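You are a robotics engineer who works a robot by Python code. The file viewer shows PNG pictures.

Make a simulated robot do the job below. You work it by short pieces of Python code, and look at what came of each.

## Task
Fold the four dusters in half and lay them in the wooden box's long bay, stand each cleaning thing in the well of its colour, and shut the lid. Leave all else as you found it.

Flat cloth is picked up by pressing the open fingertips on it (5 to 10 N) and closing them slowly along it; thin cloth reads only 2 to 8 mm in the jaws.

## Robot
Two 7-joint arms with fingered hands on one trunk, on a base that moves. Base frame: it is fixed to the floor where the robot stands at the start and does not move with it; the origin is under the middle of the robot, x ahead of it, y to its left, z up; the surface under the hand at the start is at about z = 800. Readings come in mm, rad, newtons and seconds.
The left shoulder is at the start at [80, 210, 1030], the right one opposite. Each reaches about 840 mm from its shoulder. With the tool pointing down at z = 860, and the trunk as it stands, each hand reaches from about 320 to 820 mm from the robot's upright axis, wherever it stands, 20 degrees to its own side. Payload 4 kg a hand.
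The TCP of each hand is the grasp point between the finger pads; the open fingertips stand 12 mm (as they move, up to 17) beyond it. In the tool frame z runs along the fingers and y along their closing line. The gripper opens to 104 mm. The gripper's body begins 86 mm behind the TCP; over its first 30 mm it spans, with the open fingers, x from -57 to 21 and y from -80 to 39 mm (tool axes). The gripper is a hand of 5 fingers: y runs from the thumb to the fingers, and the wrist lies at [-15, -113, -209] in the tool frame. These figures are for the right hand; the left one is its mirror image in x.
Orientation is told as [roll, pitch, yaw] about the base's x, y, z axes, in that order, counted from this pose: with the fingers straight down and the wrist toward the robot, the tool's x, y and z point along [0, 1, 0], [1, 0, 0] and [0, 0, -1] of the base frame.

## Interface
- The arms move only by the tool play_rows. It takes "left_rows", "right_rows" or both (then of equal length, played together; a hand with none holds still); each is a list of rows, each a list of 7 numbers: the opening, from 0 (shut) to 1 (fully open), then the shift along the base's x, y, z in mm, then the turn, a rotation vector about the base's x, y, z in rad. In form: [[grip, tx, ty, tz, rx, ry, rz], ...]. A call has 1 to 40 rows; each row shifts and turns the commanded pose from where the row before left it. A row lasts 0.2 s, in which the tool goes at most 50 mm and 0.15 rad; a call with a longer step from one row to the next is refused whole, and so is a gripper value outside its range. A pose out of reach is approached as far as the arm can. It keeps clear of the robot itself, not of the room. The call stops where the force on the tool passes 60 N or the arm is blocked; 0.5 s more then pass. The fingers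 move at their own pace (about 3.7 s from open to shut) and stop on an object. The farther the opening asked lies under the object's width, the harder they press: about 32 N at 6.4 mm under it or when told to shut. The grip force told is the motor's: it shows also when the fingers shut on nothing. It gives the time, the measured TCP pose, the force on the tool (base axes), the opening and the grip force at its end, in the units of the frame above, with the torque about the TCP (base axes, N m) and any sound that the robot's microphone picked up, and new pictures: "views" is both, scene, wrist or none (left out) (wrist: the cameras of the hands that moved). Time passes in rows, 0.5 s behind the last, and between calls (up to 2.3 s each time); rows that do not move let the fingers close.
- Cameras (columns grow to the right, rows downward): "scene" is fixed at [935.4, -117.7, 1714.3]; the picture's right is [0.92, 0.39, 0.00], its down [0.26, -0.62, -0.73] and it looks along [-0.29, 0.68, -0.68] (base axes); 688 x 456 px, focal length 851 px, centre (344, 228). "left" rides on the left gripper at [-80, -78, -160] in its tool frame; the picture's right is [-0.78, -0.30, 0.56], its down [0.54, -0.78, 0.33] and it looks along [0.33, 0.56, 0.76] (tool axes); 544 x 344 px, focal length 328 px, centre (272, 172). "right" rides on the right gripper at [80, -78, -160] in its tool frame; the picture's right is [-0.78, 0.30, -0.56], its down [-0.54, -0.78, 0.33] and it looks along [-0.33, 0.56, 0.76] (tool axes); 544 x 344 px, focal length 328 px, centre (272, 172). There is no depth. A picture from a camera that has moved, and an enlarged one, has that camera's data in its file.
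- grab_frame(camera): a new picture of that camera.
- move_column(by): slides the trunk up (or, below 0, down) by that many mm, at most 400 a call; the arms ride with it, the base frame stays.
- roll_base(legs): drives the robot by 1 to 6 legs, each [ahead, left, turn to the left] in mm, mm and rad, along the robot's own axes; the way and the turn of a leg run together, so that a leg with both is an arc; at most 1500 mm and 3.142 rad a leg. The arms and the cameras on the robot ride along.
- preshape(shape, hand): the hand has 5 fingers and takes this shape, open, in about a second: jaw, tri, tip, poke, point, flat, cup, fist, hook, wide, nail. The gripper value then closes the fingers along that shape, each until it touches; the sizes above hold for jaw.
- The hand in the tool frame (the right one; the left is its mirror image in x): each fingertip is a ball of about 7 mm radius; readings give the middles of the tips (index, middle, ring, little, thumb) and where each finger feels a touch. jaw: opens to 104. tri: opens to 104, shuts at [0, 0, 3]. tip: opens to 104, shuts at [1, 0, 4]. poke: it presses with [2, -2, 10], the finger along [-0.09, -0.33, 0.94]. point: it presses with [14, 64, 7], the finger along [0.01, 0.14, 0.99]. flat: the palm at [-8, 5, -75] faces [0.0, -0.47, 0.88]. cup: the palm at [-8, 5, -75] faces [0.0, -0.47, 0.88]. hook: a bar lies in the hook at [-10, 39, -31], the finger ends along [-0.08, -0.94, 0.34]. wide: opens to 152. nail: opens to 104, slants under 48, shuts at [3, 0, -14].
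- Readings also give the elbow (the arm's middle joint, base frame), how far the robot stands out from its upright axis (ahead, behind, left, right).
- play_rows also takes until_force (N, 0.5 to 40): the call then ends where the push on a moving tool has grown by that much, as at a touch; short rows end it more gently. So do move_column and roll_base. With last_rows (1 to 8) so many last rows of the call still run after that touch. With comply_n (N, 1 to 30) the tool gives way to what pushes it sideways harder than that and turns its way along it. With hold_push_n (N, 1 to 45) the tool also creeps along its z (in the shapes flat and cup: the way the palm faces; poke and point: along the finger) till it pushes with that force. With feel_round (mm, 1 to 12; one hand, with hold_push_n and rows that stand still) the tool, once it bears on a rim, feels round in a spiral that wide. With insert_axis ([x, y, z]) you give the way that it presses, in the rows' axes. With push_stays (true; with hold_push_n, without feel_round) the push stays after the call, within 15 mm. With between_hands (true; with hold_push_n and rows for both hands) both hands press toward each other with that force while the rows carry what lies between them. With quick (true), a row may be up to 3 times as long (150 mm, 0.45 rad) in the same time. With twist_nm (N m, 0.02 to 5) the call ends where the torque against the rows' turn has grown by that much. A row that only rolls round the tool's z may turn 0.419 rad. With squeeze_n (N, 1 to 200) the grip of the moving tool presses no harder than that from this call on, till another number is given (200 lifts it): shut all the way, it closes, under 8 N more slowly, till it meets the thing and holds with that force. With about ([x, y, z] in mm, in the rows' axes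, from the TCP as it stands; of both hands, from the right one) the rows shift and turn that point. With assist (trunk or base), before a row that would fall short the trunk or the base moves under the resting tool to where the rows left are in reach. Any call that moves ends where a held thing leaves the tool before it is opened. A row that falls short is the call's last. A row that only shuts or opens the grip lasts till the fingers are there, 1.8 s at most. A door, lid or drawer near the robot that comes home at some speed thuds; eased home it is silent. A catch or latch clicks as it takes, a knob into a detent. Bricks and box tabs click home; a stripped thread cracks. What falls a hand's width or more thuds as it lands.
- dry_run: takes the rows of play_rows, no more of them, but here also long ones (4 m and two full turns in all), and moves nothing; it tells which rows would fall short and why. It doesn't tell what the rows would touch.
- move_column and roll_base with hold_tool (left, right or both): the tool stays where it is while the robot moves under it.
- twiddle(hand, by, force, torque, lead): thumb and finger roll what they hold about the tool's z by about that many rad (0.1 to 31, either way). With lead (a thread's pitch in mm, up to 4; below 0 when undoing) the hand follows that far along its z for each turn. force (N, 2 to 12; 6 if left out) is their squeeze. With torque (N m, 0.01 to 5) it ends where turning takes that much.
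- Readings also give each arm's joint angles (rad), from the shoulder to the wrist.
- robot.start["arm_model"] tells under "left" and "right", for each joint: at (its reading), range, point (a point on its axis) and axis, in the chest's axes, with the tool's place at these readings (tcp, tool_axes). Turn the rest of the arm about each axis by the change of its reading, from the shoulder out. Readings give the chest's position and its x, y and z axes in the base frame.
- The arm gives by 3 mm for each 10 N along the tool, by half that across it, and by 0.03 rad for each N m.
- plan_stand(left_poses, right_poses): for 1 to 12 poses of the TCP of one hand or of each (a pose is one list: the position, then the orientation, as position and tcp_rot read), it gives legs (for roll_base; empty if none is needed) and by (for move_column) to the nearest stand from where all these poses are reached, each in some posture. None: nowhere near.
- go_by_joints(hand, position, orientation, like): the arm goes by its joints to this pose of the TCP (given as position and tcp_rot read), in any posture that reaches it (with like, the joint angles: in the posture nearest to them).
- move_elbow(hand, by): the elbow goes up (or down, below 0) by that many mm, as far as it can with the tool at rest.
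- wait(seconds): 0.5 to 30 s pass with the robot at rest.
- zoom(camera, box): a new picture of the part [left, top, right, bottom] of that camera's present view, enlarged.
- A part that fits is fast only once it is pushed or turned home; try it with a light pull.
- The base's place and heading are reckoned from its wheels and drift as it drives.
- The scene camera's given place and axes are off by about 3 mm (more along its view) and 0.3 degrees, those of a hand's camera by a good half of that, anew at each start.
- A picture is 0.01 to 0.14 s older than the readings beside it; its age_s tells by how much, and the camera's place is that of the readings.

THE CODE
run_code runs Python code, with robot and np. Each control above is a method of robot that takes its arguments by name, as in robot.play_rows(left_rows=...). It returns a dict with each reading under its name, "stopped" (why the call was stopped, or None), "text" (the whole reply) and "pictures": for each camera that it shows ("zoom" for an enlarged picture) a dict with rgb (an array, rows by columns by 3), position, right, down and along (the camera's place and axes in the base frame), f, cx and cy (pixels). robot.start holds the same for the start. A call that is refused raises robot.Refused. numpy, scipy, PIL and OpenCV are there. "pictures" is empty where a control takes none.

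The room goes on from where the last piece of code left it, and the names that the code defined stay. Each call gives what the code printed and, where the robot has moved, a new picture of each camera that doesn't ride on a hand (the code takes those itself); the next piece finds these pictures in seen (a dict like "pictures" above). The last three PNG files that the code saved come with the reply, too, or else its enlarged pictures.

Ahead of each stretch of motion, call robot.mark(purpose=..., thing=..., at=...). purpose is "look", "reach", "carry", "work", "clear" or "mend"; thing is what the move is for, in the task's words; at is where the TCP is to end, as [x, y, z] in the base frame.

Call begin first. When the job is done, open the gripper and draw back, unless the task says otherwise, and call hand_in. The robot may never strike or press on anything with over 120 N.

Request:
begin()

```text
The code runs in /workdir/runs/start0.
t: 0.0
left_position: [401.3, 454.7, 1110.4]
left_tcp_rot: [-0.002, 0.0, 0.0]
left_ft_force: [0.0, 0.0, 0.0]
left_ft_torque: [0.0, 0.0, 0.0]
left_opening: 103.8
left_grip_force: 0.1
left_shape: jaw
left_fingertips: [[-6.5, 58.8, 2.6], [11.4, 59.7, 3.6], [28.3, 60.5, 0.0], [43.8, 57.1, -18.6], [0.0, -58.6, 1.9]]
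left_joint angles: [1.445, 1.805, -0.665, 1.368, 1.632, -1.847, 0.061]
left_elbow: [105.0, 505.0, 1084.0]
right_position: [446.0, 90.2, 1105.6]
right_tcp_rot: [-0.002, 0.002, 0.0]
right_ft_force: [0.0, 0.0, 0.0]
right_ft_torque: [0.0, 0.0, 0.0]
right_opening: 103.6
right_grip_force: 0.0
right_shape: jaw
right_fingertips: [[5.4, 58.1, 2.9], [-10.9, 58.2, 4.7], [-28.2, 58.4, 0.5], [-43.1, 56.9, -18.7], [-0.1, -58.3, 2.2]]
right_joint angles: [-1.141, 1.688, 0.428, 1.194, -1.187, -2.012, 0.093]
right_elbow: [197.0, 66.0, 1046.0]
trunk travel left (down, up): [-405.0, 435.0]
robot x, y, heading: [0.7, 0.6, 0.001]
stands out: [520.0, 270.0, 560.0, 290.0]
chest position: [2.0, 2.3, 1029.6]
chest axes: [[1.0, -0.0001, -0.0019], [0.0001, 1.0, -0.0022], [0.0019, 0.0022, 1.0]]
at 0 s; pictures: scene
```

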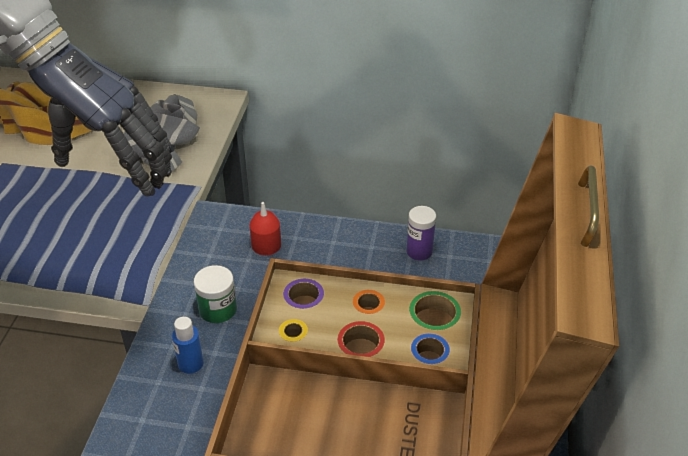

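```python
from PIL import Image
import json
def sv(p,name,scale=1):
    im=Image.fromarray(np.asarray(p['rgb']).astype(np.uint8))
    if scale!=1: im=im.resize((int(im.width*scale),int(im.height*scale)),Image.LANCZOS)
    im.save(name)
print({k:v for k,v in robot.start.items() if k not in('pictures','text')})
P={}
for c in ['scene','left','right']:
    r=robot.grab_frame(camera=c)
    p=r['pictures'][c];P[c]=p
    print(c,{k:v for k,v in p.items() if k!='rgb'})
    sv(p,c+'.png',2)
```

```text
{'stopped': None, 't': 0.0, 'left_position': [401.3, 454.7, 1110.4], 'left_tcp_rot': [-0.002, 0.0, 0.0], 'left_ft_force': [0.0, 0.0, 0.0], 'left_ft_torque': [0.0, 0.0, 0.0], 'left_opening': 103.8, 'left_grip_force': 0.1, 'left_shape': 'jaw', 'left_fingertips': [[-6.5, 58.8, 2.6], [11.4, 59.7, 3.6], [28.3, 60.5, 0.0], [43.8, 57.1, -18.6], [0.0, -58.6, 1.9]], 'left_joint angles': [1.445, 1.805, -0.665, 1.368, 1.632, -1.847, 0.061], 'left_elbow': [105.0, 505.0, 1084.0], 'right_position': [446.0, 90.2, 1105.6], 'right_tcp_rot': [-0.002, 0.002, 0.0], 'right_ft_force': [0.0, 0.0, 0.0], 'right_ft_torque': [0.0, 0.0, 0.0], 'right_opening': 103.6, 'right_grip_force': 0.0, 'right_shape': 'jaw', 'right_fingertips': [[5.4, 58.1, 2.9], [-10.9, 58.2, 4.7], [-28.2, 58.4, 0.5], [-43.1, 56.9, -18.7], [-0.1, -58.3, 2.2]], 'right_joint angles': [-1.141, 1.688, 0.428, 1.194, -1.187, -2.012, 0.093], 'right_elbow': [197.0, 66.0, 1046.0], 'trunk travel left (down, up)': [-405.0, 435.0], 'robot x, y, heading': [0.7, 0.6, 0.001], 'stands out': [520.0, 270.0, 560.0, 290.0], 'chest position': [2.0, 2.3, 1029.6], 'chest axes': [[1.0, -0.0001, -0.0019], [0.0001, 1.0, -0.0022], [0.0019, 0.0022, 1.0]], 'arm_model': {'left': {'at': [1.44513, 1.80502, -0.66532, 1.36781, 1.63101, -1.84673, 0.06021], 'range': [[-1.8675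, 1.8675], [-1.15192, 2.16421], [-2.56563, 2.56563], [0.03491, 2.56563], [-2.86234, 2.86234], [-2.00713, 2.00713], [-3.00197, 3.00197]], 'point': [[77.9, 207.5, 70.7], [78.0, 207.7, 0.7], [89.0, 294.5, 21.8], [102.7, 502.2, 55.7], [160.3, 476.5, 130.8], [282.8, 464.2, 293.4], [325.1, 464.3, 237.6]], 'axis': [[-0.0019, -0.0022, 1.0], [0.9921, -0.1253, 0.0016], [-0.1214, -0.9645, -0.2344], [0.7996, 0.0449, -0.5989], [-0.6005, 0.0604, -0.7973], [-0.0485, -0.9981, -0.039], [-0.6043, -0.0018, 0.7968]], 'slides': [False, False, False, False, False, False, False], 'tcp': [397.0, 449.7, 84.5], 'tool_axes': [[0.0005, 1.0, 0.0026], [1.0, -0.0005, 0.0031], [0.0031, 0.0026, -1.0]]}, 'right': {'at': [-1.14232, 1.68704, 0.42673, 1.19398, -1.1877, -2.01254, 0.09268], 'range': [[-1.8675, 1.8675], [-1.15192, 2.16421], [-2.56563, 2.56563], [0.03491, 2.56563], [-2.86234, 2.86234], [-2.00713, 2.00713], [-3.00197, 3.00197]], 'point': [[77.9, -212.5, 69.8], [78.0, -212.3, -0.2], [115.1, -131.0, 10.5], [195.2, 64.0, 17.3], [234.0, 53.1, 106.7], [327.8, 69.6, 287.1], [370.0, 69.8, 231.3]], 'axis': [[0.0019, 0.0022, -1.0], [0.9096, -0.4155, 0.0008], [0.4125, 0.9032, 0.1188], [0.8487, -0.3336, -0.4103], [0.4595, 0.0813, 0.8845], [0.0745, -0.9958, 0.0528], [0.6036, 0.0029, -0.7973]], 'slides': [False, False, False, False, False, False, False], 'tcp': [441.7, 85.4, 78.2], 'tool_axes': [[-0.0008, 1.0, 0.003], [1.0, 0.0008, 0.0023], [0.0022, 0.003, -1.0]]}}}
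scene {'position': array([ 935.4, -117.7, 1714.3]), 'right': array([0.9207, 0.3903, 0.    ]), 'down': array([ 0.2649, -0.6249, -0.7343]), 'along': array([-0.2866,  0.6761, -0.6788]), 'f': 850.9, 'cx': 344.0, 'cy': 228.0, 'age_s': 0.071}
left {'position': array([ 324. ,  375.1, 1270.5]), 'right': array([-0.2981, -0.7769, -0.5546]), 'down': array([-0.7769,  0.535 , -0.3318]), 'along': array([ 0.5545,  0.332 , -0.7631]), 'f': 328.2, 'cx': 272.0, 'cy': 172.0, 'age_s': 0.053}
right {'position': array([ 368.2,  171.2, 1265.8]), 'right': array([ 0.2977, -0.7753,  0.557 ]), 'down': array([-0.7776, -0.5354, -0.3296]), 'along': array([ 0.5538, -0.335 , -0.7622]), 'f': 328.2, 'cx': 272.0, 'cy': 172.0, 'age_s': 0.031}
at 0 s; pictures: scene.png, left.png, right.png
```

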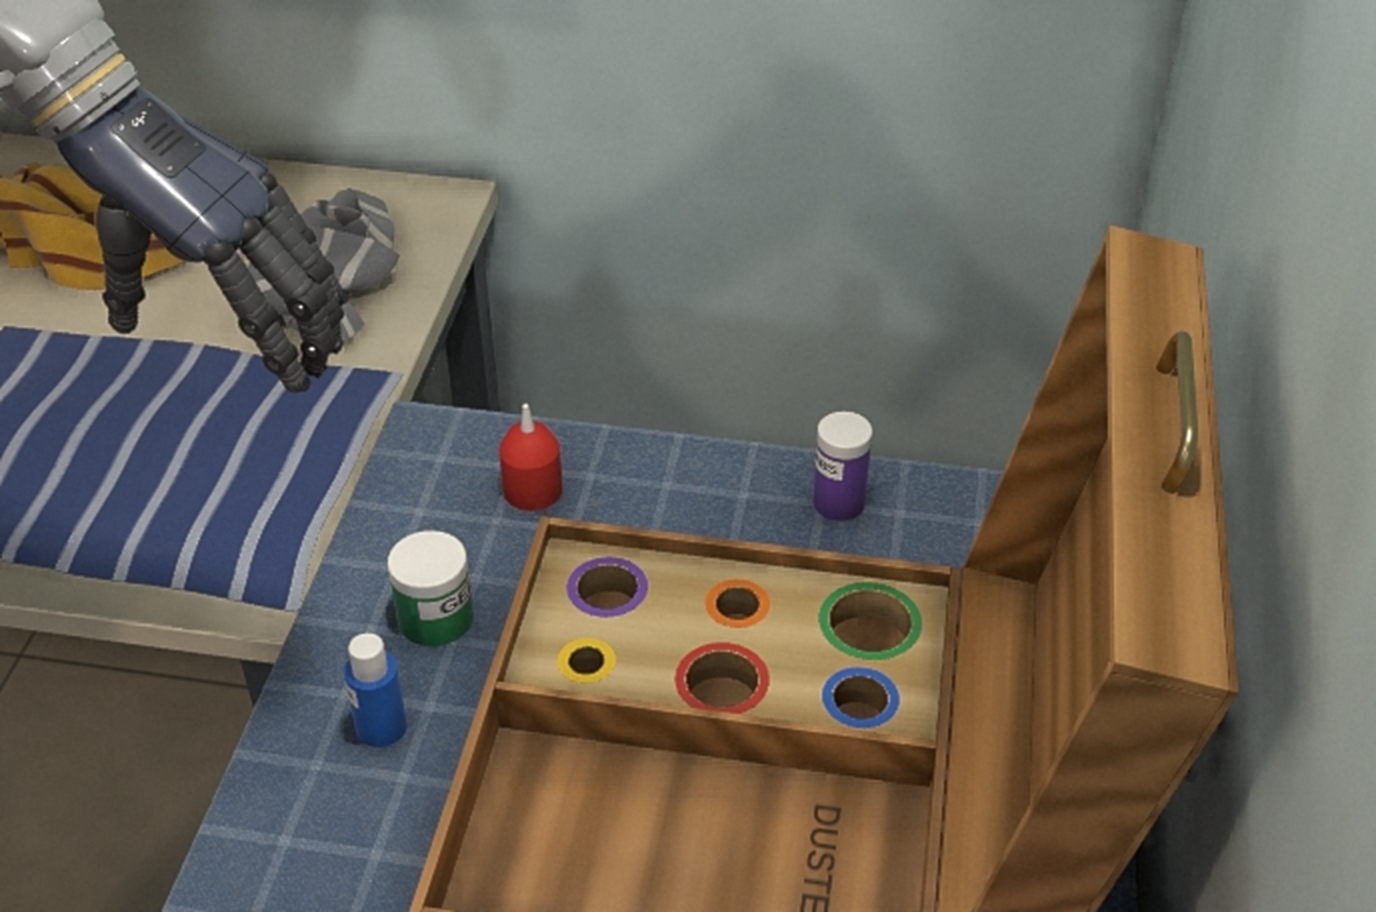

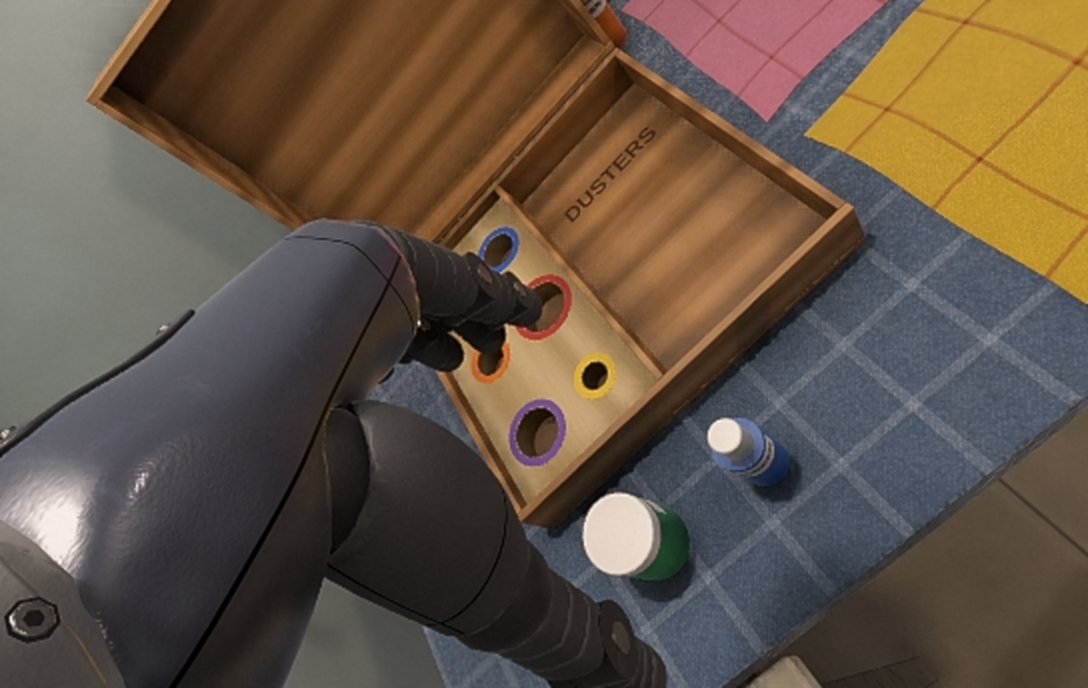

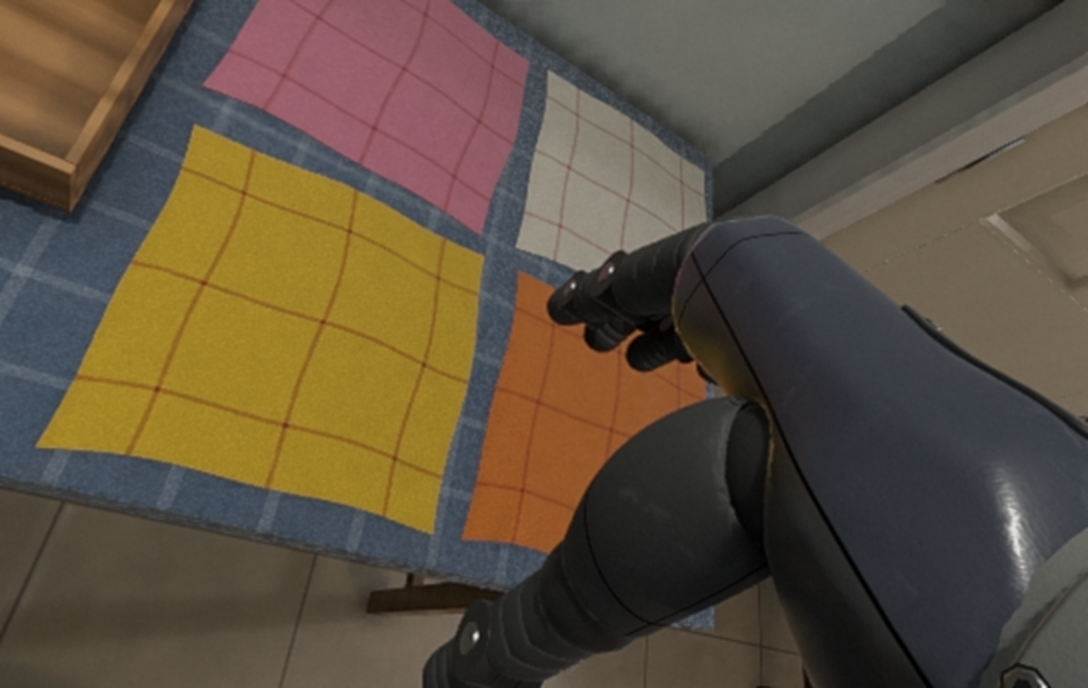

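```python
import cv2
def ray(p,u,v):
    d=p['along']+p['right']*(u-p['cx'])/p['f']+p['down']*(v-p['cy'])/p['f']
    return np.array(p['position'],float),d/np.linalg.norm(d)
def onz(p,u,v,z):
    o,d=ray(p,u,v);return o+d*(z-o[2])/d[2]
def proj(p,X):
    X=np.asarray(X,float)-p['position']
    return np.stack([p['cx']+p['f']*(X@p['right'])/(X@p['along']),p['cy']+p['f']*(X@p['down'])/(X@p['along'])],-1)
def tri(obs):
    A=np.zeros((3,3));b=np.zeros(3)
    for p,u,v in obs:
        o,d=ray(p,u,v);M=np.eye(3)-np.outer(d,d);A+=M;b+=M@o
    X=np.linalg.solve(A,b)
    res=[float(np.linalg.norm(np.cross(X-ray(p,u,v)[0],ray(p,u,v)[1]))) for p,u,v in obs]
    return X.round(1),np.round(res,1)
def top(p,z,x0,x1,y0,y1,s=1.0,grid=50):
    # picture: up = +x, left = +y
    H=int((x1-x0)*s);W=int((y1-y0)*s)
    xs=x1-(np.arange(H)+.5)/s;ys=y1-(np.arange(W)+.5)/s
    X=np.stack([np.repeat(xs[:,None],W,1),np.repeat(ys[None],H,0),np.full((H,W),z)],-1)
    uv=proj(p,X).astype(np.float32)-0.5
    bad=((X-p['position'])@p['along'])<=0
    uv[bad]=-10
    im=cv2.remap(np.ascontiguousarray(p['rgb']).astype(np.uint8),uv[...,0],uv[...,1],cv2.INTER_CUBIC)
    if grid:
        ov=im.copy()
        for x in range(int(np.ceil(x0/grid))*grid,int(x1)+1,grid):
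            r=int((x1-x)*s);cv2.line(ov,(0,r),(W,r),(255,255,255),1)
        for y in range(int(np.ceil(y0/grid))*grid,int(y1)+1,grid):
            c=int((y1-y)*s);cv2.line(ov,(c,0),(c,H),(255,255,255),1)
        im=cv2.addWeighted(im,.75,ov,.25,0)
        for x in range(int(np.ceil(x0/grid))*grid,int(x1)+1,grid):
            cv2.putText(im,str(x),(2,int((x1-x)*s)-2),cv2.FONT_HERSHEY_SIMPLEX,.4,(0,255,255),1)
        for y in range(int(np.ceil(y0/grid))*grid,int(y1)+1,grid):
            cv2.putText(im,str(y),(int((y1-y)*s)+2,12),cv2.FONT_HERSHEY_SIMPLEX,.4,(0,255,255),1)
    return im
for c in P:
    Image.fromarray(top(P[c],800,250,1150,-650,900,0.9)).save('top_'+c+'.png')
S,L,R=P['scene'],P['left'],P['right']
for n,o in {'purple well':[(S,303.5,293.5),(L,269,216)],'yellow well':[(S,293,330),(L,297,188)],'blue well':[(S,430.5,348.5),(L,249.5,124.5)],'green top':[(S,214,279.5),(L,310,267)],'blue top':[(S,183,322.5),(L,362,217.5)],'box corner':[(L,426,103),(R,37.5,84.5)],'yel corner':[(L,402,67.5),(R,97,62)],'pink corner':[(L,384,61),(R,102,42.5)]}.items():
    print(n,tri(o))
```

```text
purple well (array([567.9, 598.8, 843. ]), array([4.5, 4.5]))
yellow well (array([582.9, 534.1, 843.6]), array([3.7, 3.7]))
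blue well (array([761.8, 574.4, 843.1]), array([4.8, 4.8]))
green top (array([454.6, 552.5, 869.4]), array([4.9, 4.9]))
blue top (array([469. , 453.8, 893.7]), array([3.3, 3.3]))
box corner (array([580. , 311.2, 849.9]), array([0.9, 0.9]))
yel corner (array([688.6, 297.2, 802.6]), array([0.2, 0.2]))
pink corner (array([724.4, 311.4, 800.9]), array([0.4, 0.4]))
at 0 s; pictures: top_scene.png, top_left.png, top_right.png
```

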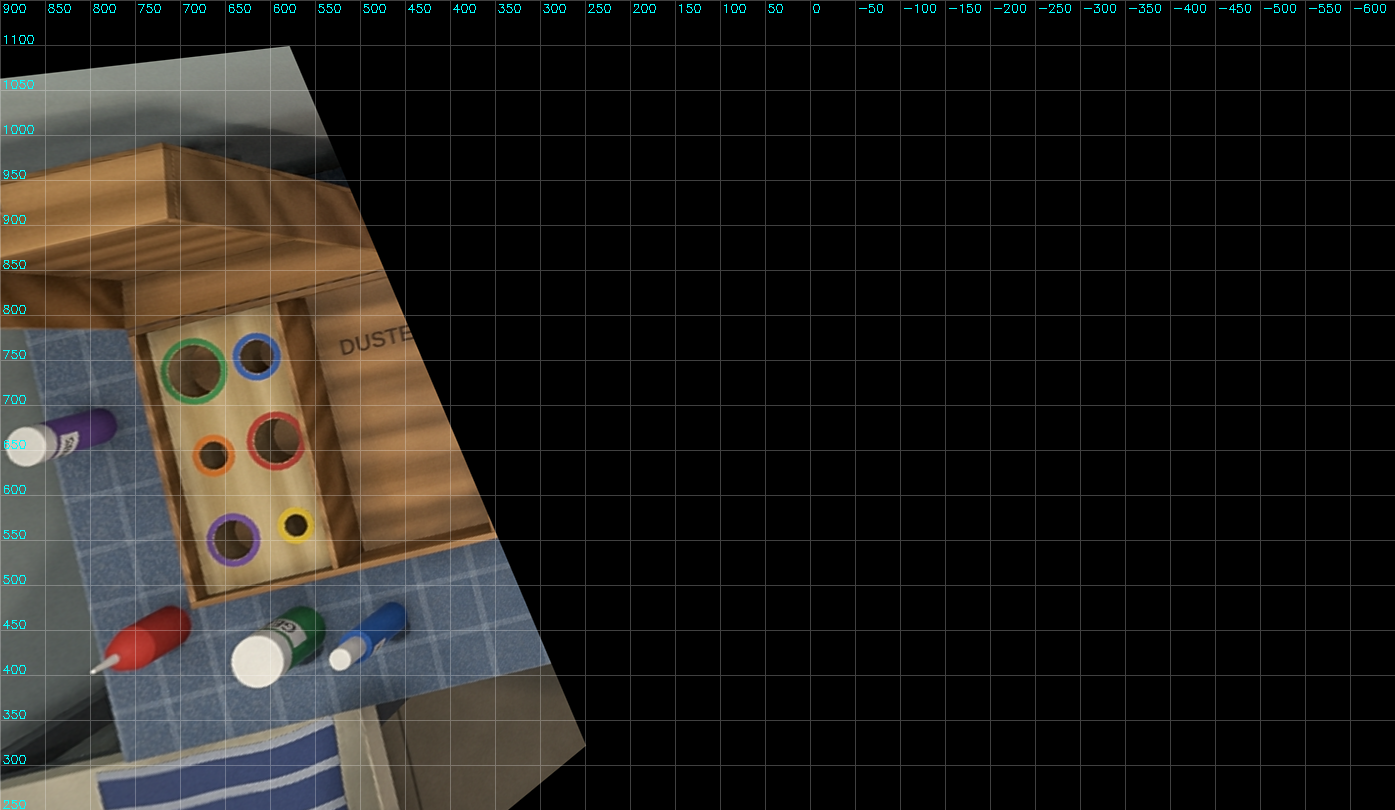

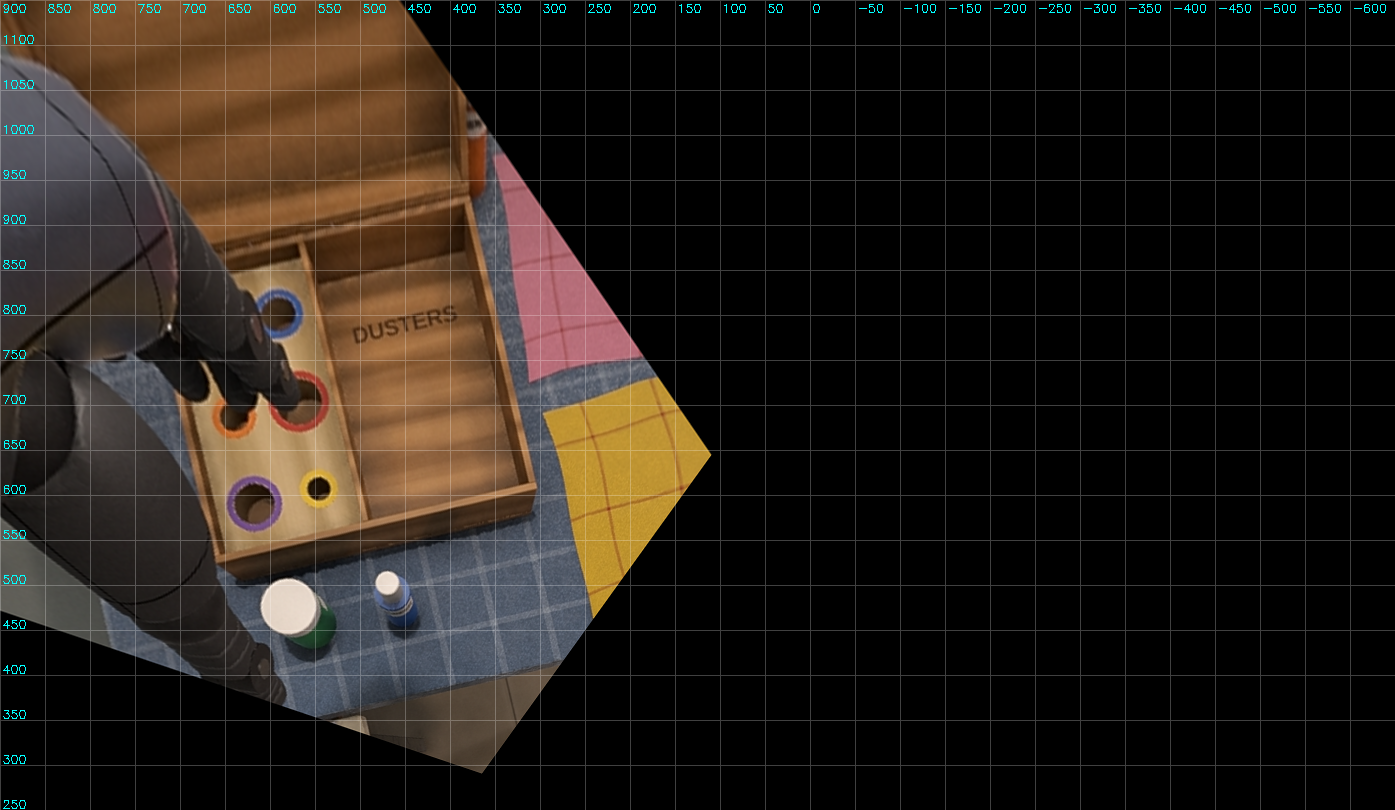

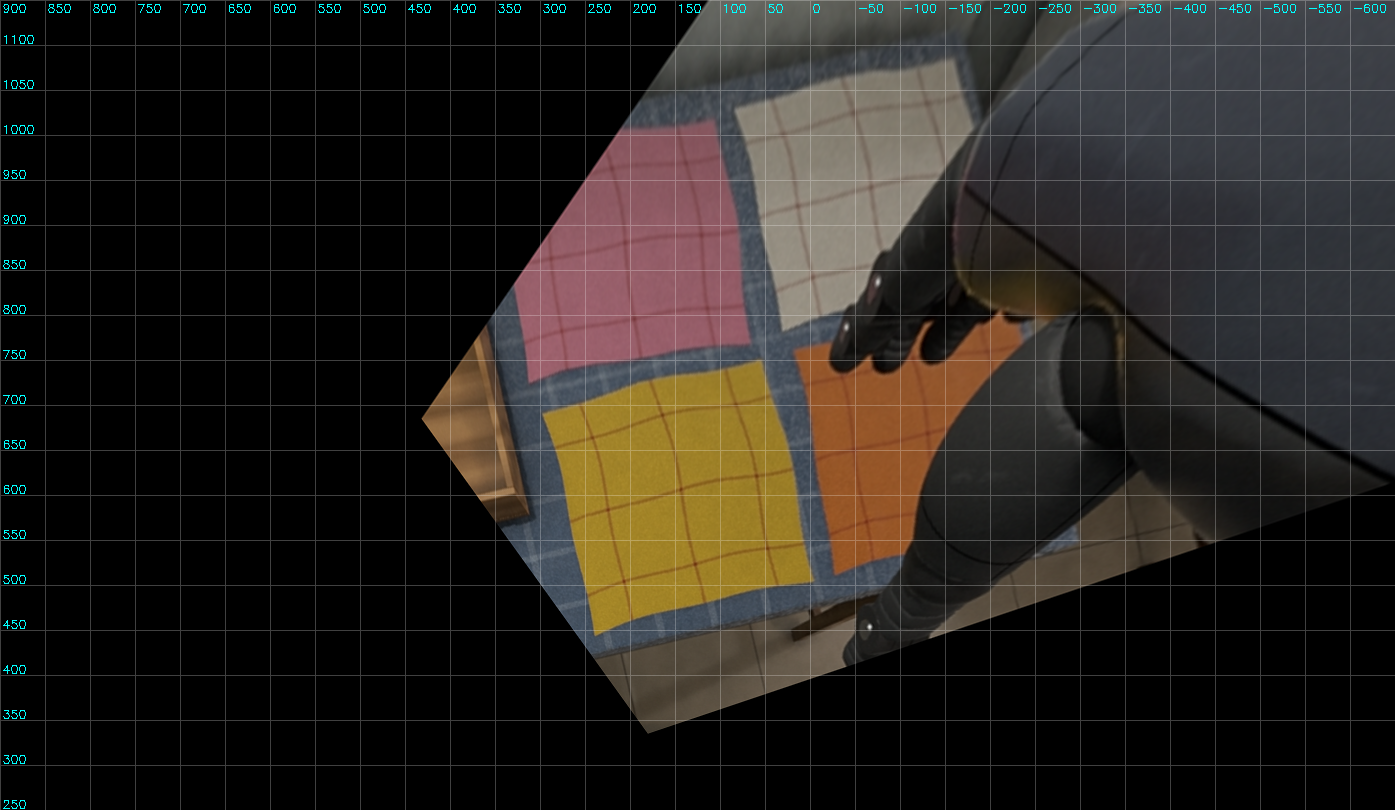

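```python
def zm(c,box,name=None,scale=1):
    r=robot.zoom(camera=c,box=box);p=r['pictures']['zoom']
    if name: sv(p,name,scale)
    return p
z1=zm('left',[240,0,400,100],'z1.png',1.5)
z2=zm('scene',[150,190,380,390],'z2.png',1.5)
z3=zm('scene',[380,100,688,456],'z3.png',1.5)
for z in (z1,z2,z3): print(z['rgb'].shape,z['f'],z['cx'],z['cy'])
```

```text
(344, 544, 3) 1116.0 108.8 584.8
(456, 688, 3) 1940.1 524.1 86.6
(456, 688, 3) 1089.9 247.4 164.0
at 0 s; pictures: z1.png, z2.png, z3.png
```

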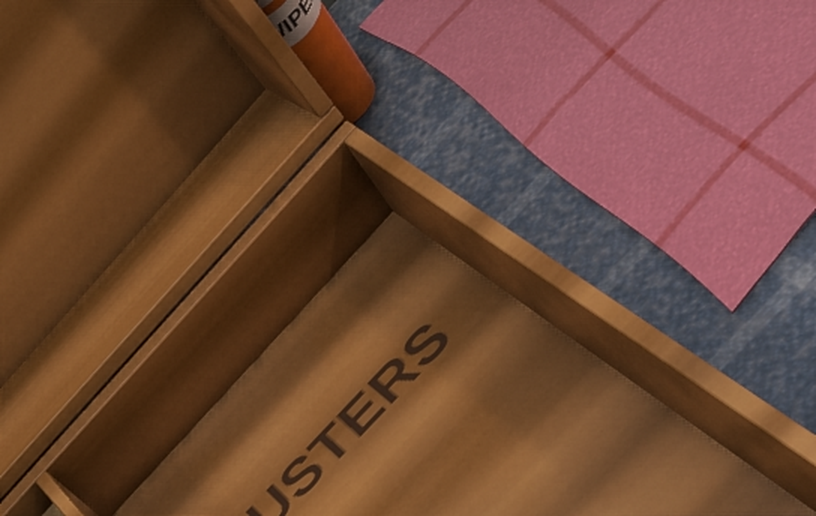

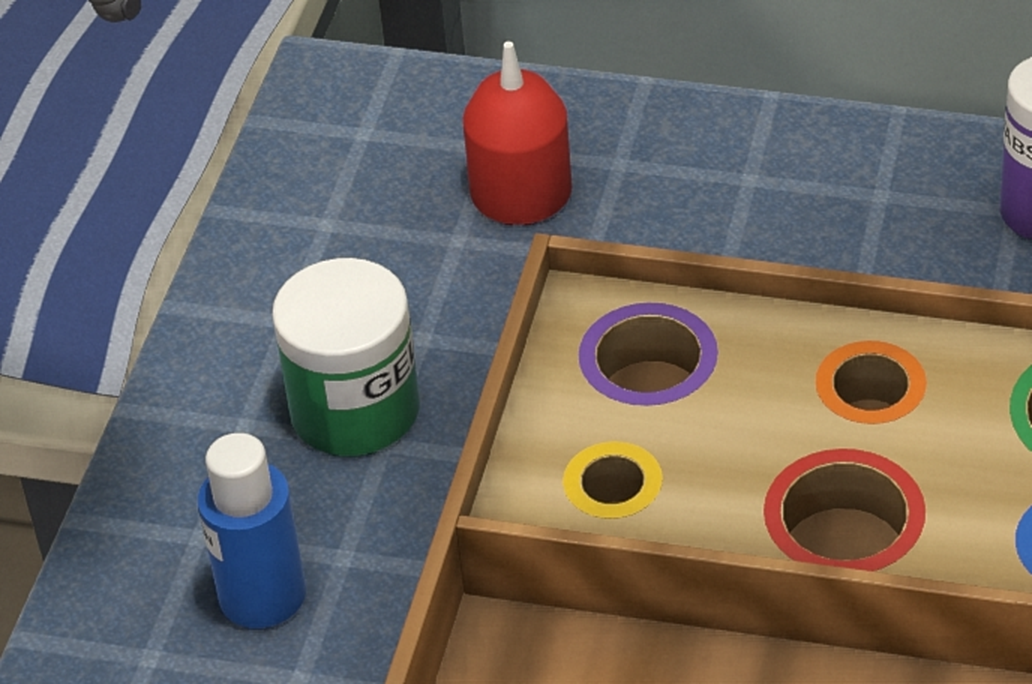

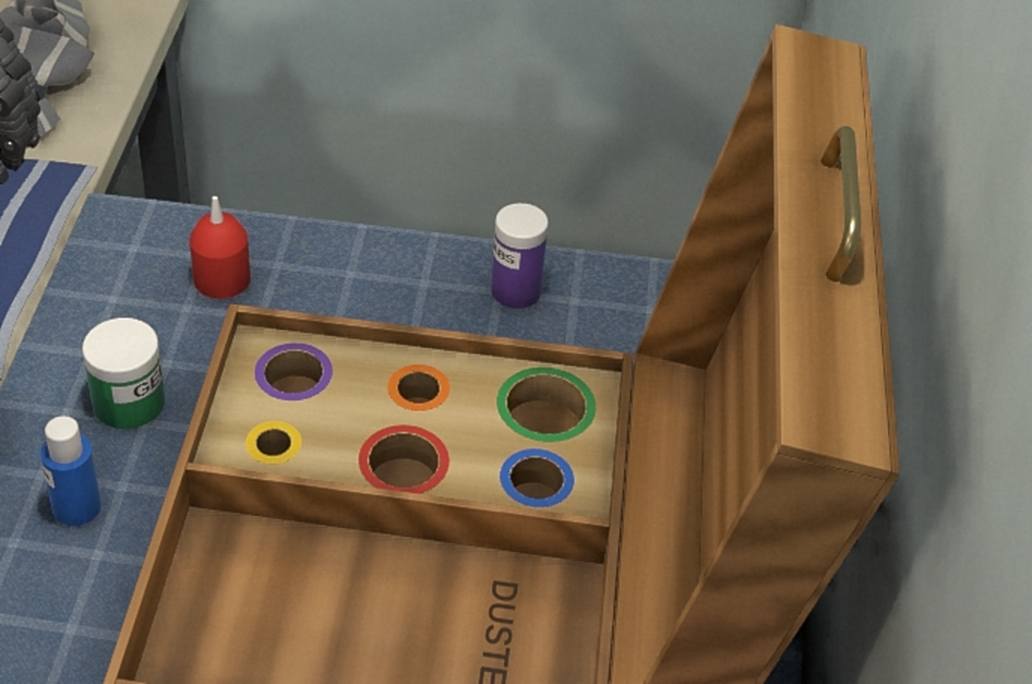

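```python
import time
def hires(c,n=2):
    t=time.time()
    W,H=(688,456) if c=='scene' else (544,344)
    big=np.zeros((H*n,W*n,3),np.uint8);out=None
    for i in range(n):
        for j in range(n):
            box=[W*j/n,H*i/n,W*(j+1)/n,H*(i+1)/n]
            p=robot.zoom(camera=c,box=box)['pictures']['zoom']
            big[H*i:H*(i+1),W*j:W*(j+1)]=p['rgb']
            if out is None: out=dict(p)
    out['rgb']=big
    return out
TH=np.radians(12.7)
def RT(): return np.array([[np.cos(TH),-np.sin(TH),0],[np.sin(TH),np.cos(TH),0],[0,0,1]])
def T2B(X): return np.asarray(X,float)@RT().T
def B2T(X): return np.asarray(X,float)@RT()
def camT(p):
    q=dict(p)
    for k in('position','right','down','along'): q[k]=B2T(p[k])
    return q
t=time.time()
H0={c:hires(c,4 if c!='scene' else 2) for c in P}
print(time.time()-t,[(H0[c]['f'],H0[c]['cx'],H0[c]['cy']) for c in H0])
Image.fromarray(top(camT(H0['left']),850,450,1000,100,650,2)).save('a.png')
Image.fromarray(top(camT(H0['scene']),850,450,1100,150,750,1.8)).save('b.png')
Image.fromarray(top(camT(H0['right']),802,420,1100,-480,280,1.6)).save('c.png')
```

```text
8.597808361053467 [(1701.8, 688.0, 456.0), (1313.0, 1088.0, 688.0), (1313.0, 1088.0, 688.0)]
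at 0 s; pictures: a.png, b.png, c.png
```

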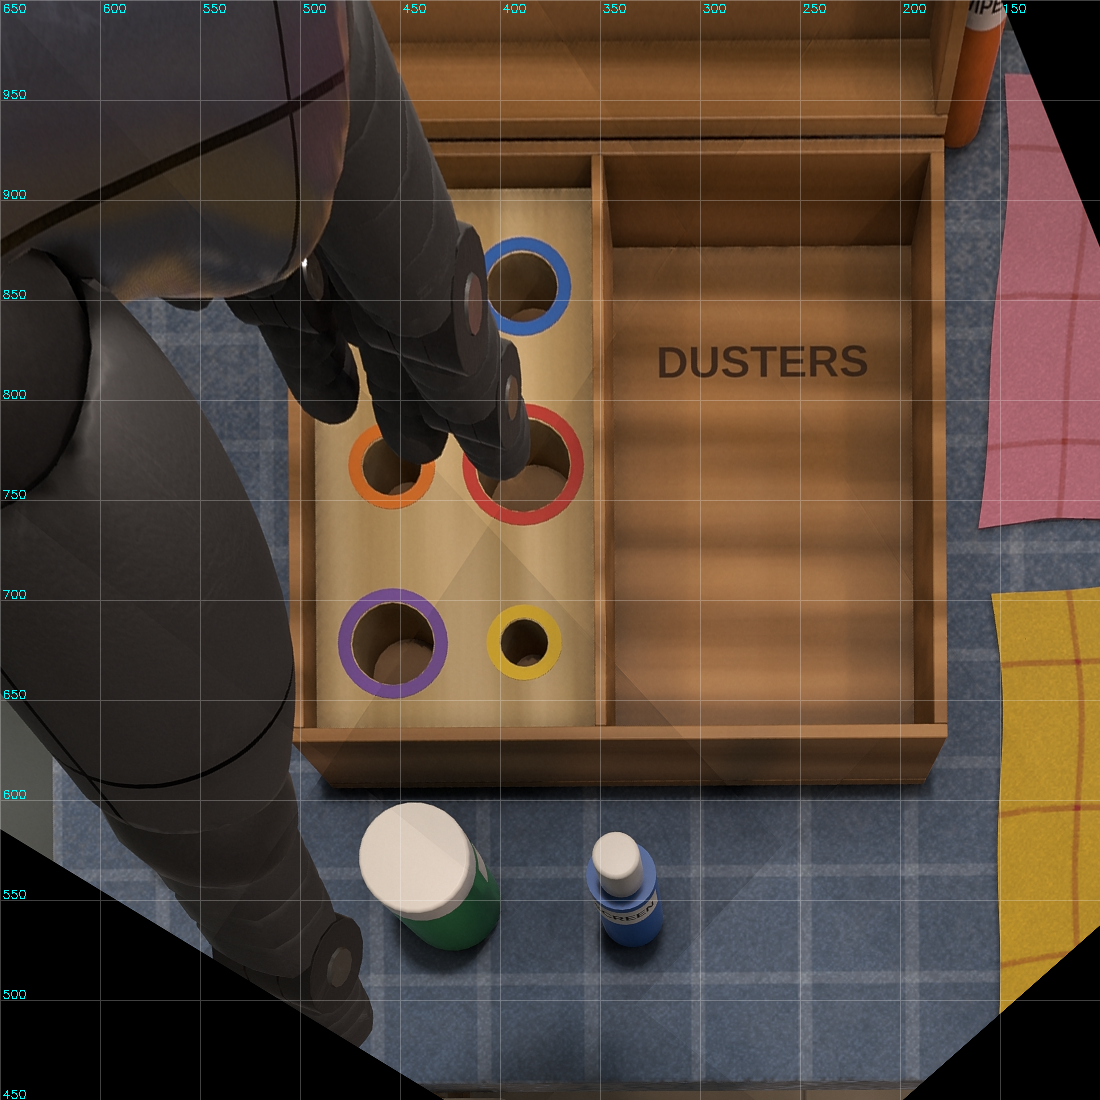

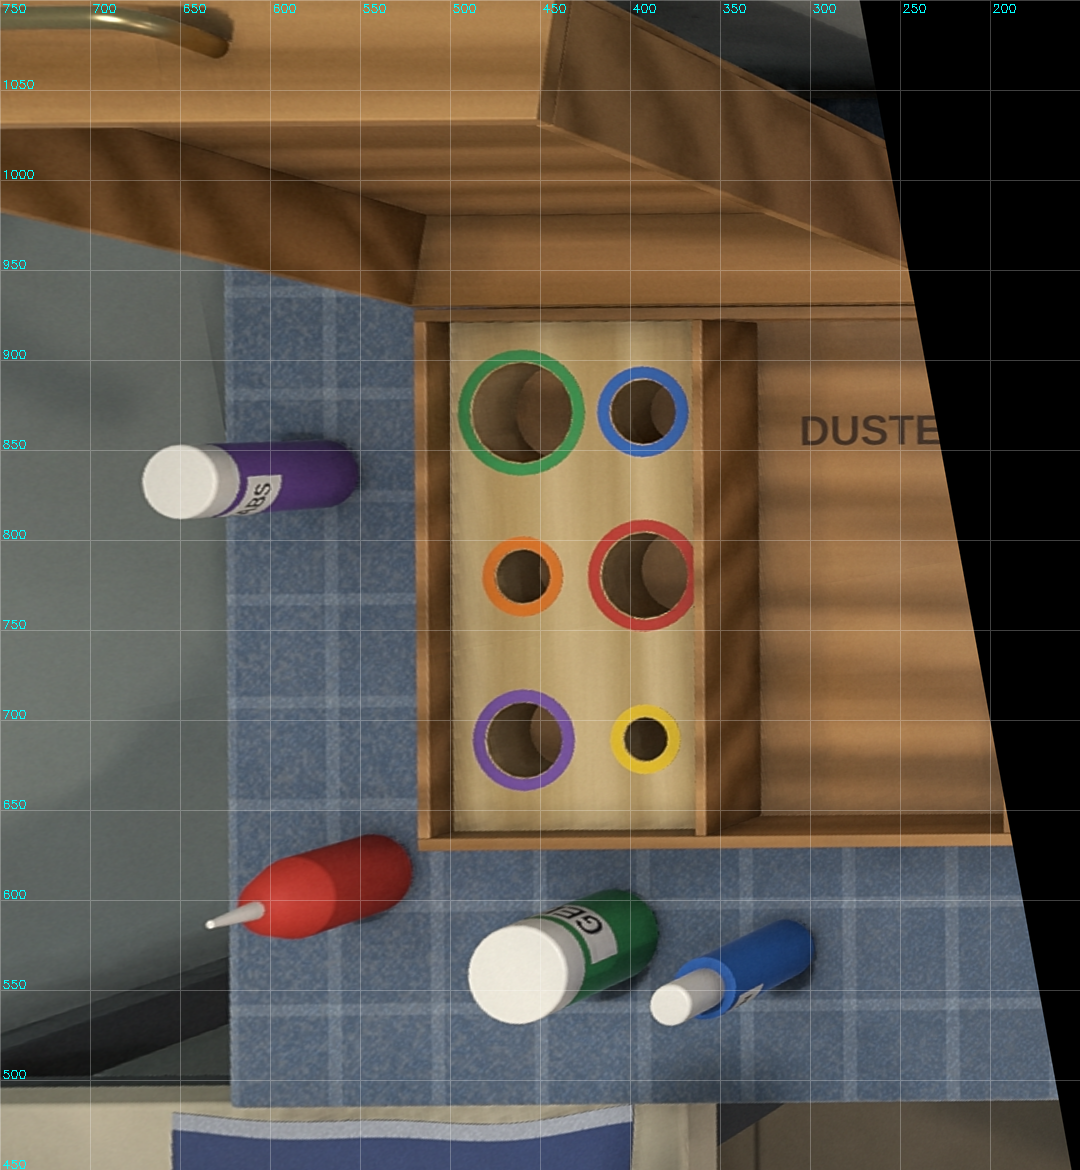

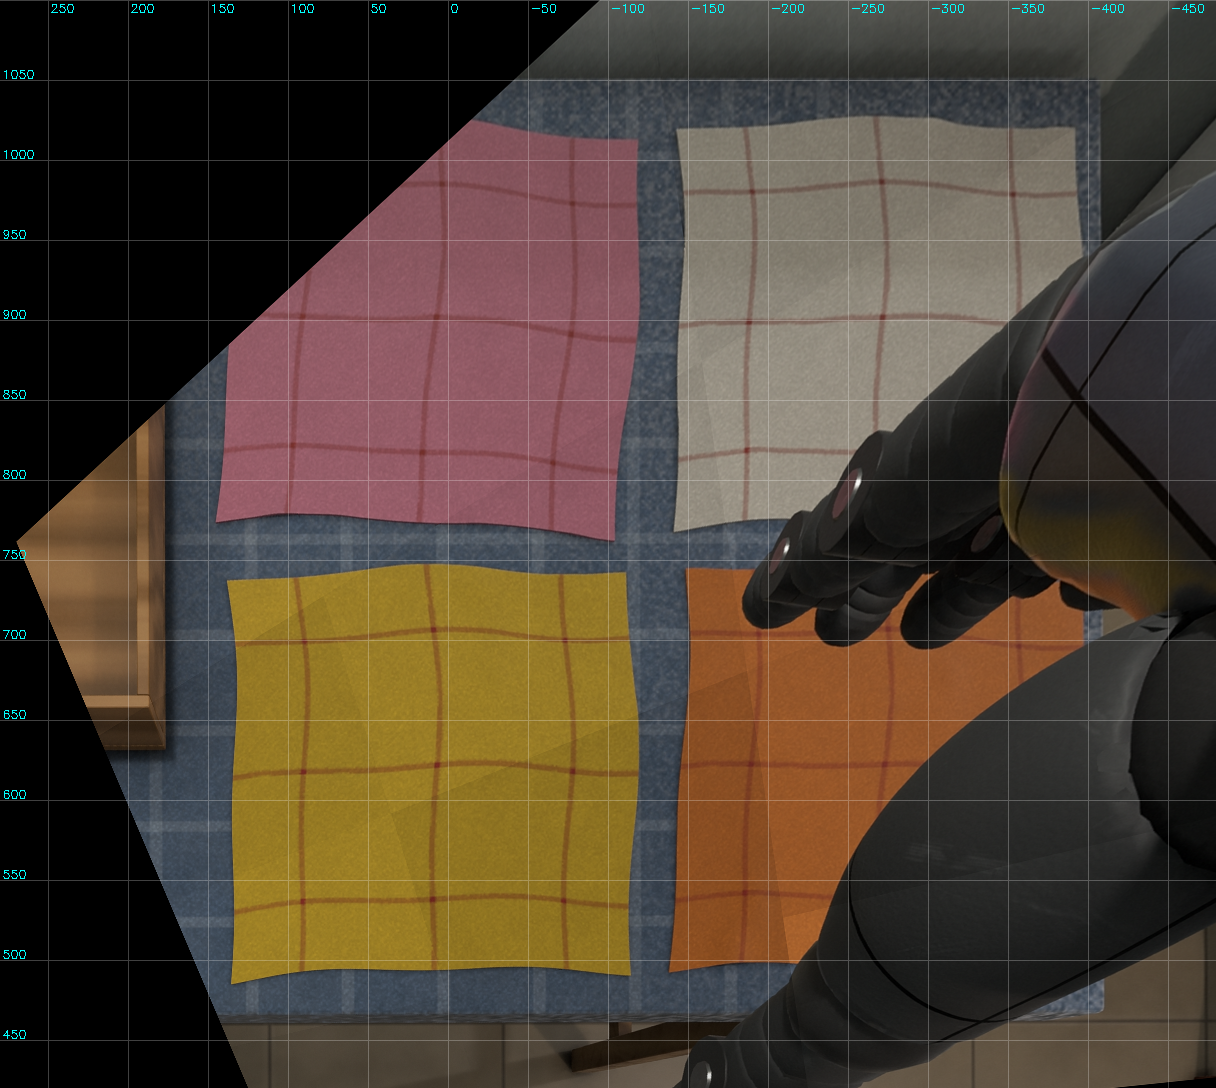

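```python
from scipy.spatial.transform import Rotation as Rot, Slerp
from scipy.optimize import least_squares
R0=np.array([[0,1,0],[1,0,0],[0,0,-1.]]).T
def rpy2R(r): return Rot.from_euler('xyz',r).as_matrix()@R0
def R2rpy(R): return Rot.from_matrix(R@R0.T).as_euler('xyz')
def Rz(d): return Rot.from_euler('z',d,degrees=True).as_matrix()
def Ry(d): return Rot.from_euler('y',d,degrees=True).as_matrix()
def Rx(d): return Rot.from_euler('x',d,degrees=True).as_matrix()
AM=robot.start['arm_model']
def fk(h,q):
    m=AM[h];R=np.eye(3);t=np.zeros(3);pts=[]
    for i in range(7):
        p=np.array(m['point'][i]);ax=np.array(m['axis'][i]);ax=ax/np.linalg.norm(ax)
        pts.append(R@p+t)
        Ri=Rot.from_rotvec(ax*(q[i]-m['at'][i])).as_matrix()
        t=R@(p-Ri@p)+t;R=R@Ri
    return R@np.array(m['tcp'])+t,R@np.array(m['tool_axes']).T,np.array(pts)
for h in('left','right'):
    p,R,pts=fk(h,[0]*7);print(h,p.round(),R.round(2),pts.round())
ST=dict(robot.start)
def cur(h): return np.array(ST[h+'_position'],float),rpy2R(ST[h+'_tcp_rot'])
def row_to(p0,R0_,p1,R1,g): return [float(g)]+list(map(float,p1-p0))+list(map(float,Rot.from_matrix(R1@R0_.T).as_rotvec()))
p,R=cur('right')
r=robot.dry_run(right_rows=[[1,0,-250,-100,0,0,0],[1,0,0,-300,0,0,0],[1,0,160,0,0,0,1.57]]+[[1,-20,0,0,0,0,0]]*22)
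print(r)
```

```text
left [  44.  195. -835.] [[-0.   0.8 -0.6]
 [ 1.   0.   0. ]
 [ 0.  -0.6 -0.8]] [[  78.  208.   71.]
 [  78.  208.    1.]
 [  78.  208.  -89.]
 [  59.  208. -299.]
 [  79.  209. -395.]
 [  79.  209. -599.]
 [  79.  209. -669.]]
right [  44. -195. -836.] [[-0.   0.8 -0.6]
 [ 1.   0.   0. ]
 [ 0.  -0.6 -0.8]] [[  78. -212.   70.]
 [  78. -212.   -0.]
 [  78. -212.  -90.]
 [  59. -212. -300.]
 [  79. -211. -396.]
 [  79. -211. -600.]
 [  79. -211. -670.]]
{'stopped': None, 'text': 'every row is in reach\nright fingertips at the last pose, as now bent (base frame): [[-1.0, 57.0, 703.0], [16.0, 58.0, 702.0], [33.0, 58.0, 706.0], [48.0, 56.0, 725.0], [5.0, -60.0, 704.0]]', 'every row is in reach': '', 'right fingertips at the last pose, as now bent (base frame)': [[-1.0, 57.0, 703.0], [16.0, 58.0, 702.0], [33.0, 58.0, 706.0], [48.0, 56.0, 725.0], [5.0, -60.0, 704.0]], 'pictures': {}}
at 0 s; pictures: scene
```

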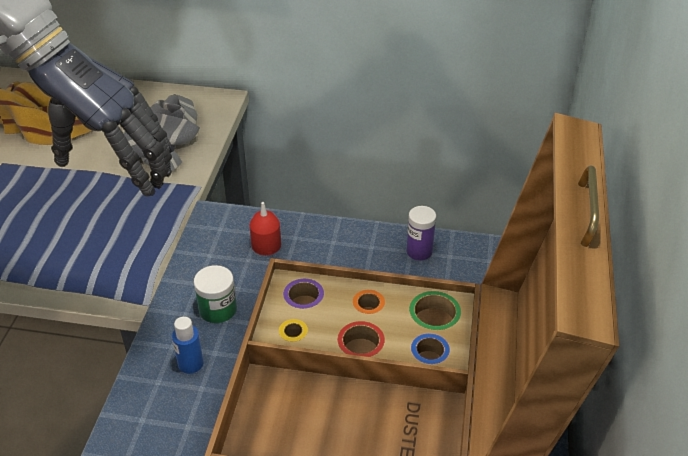

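```python
zm('right',[120,230,400,344],'z1.png',2)
zm('left',[340,180,544,344],'z2.png',2)
zm('scene',[0,40,300,400],'z3.png',1.5)
```

```text
at 0 s; pictures: z1.png, z2.png, z3.png
```

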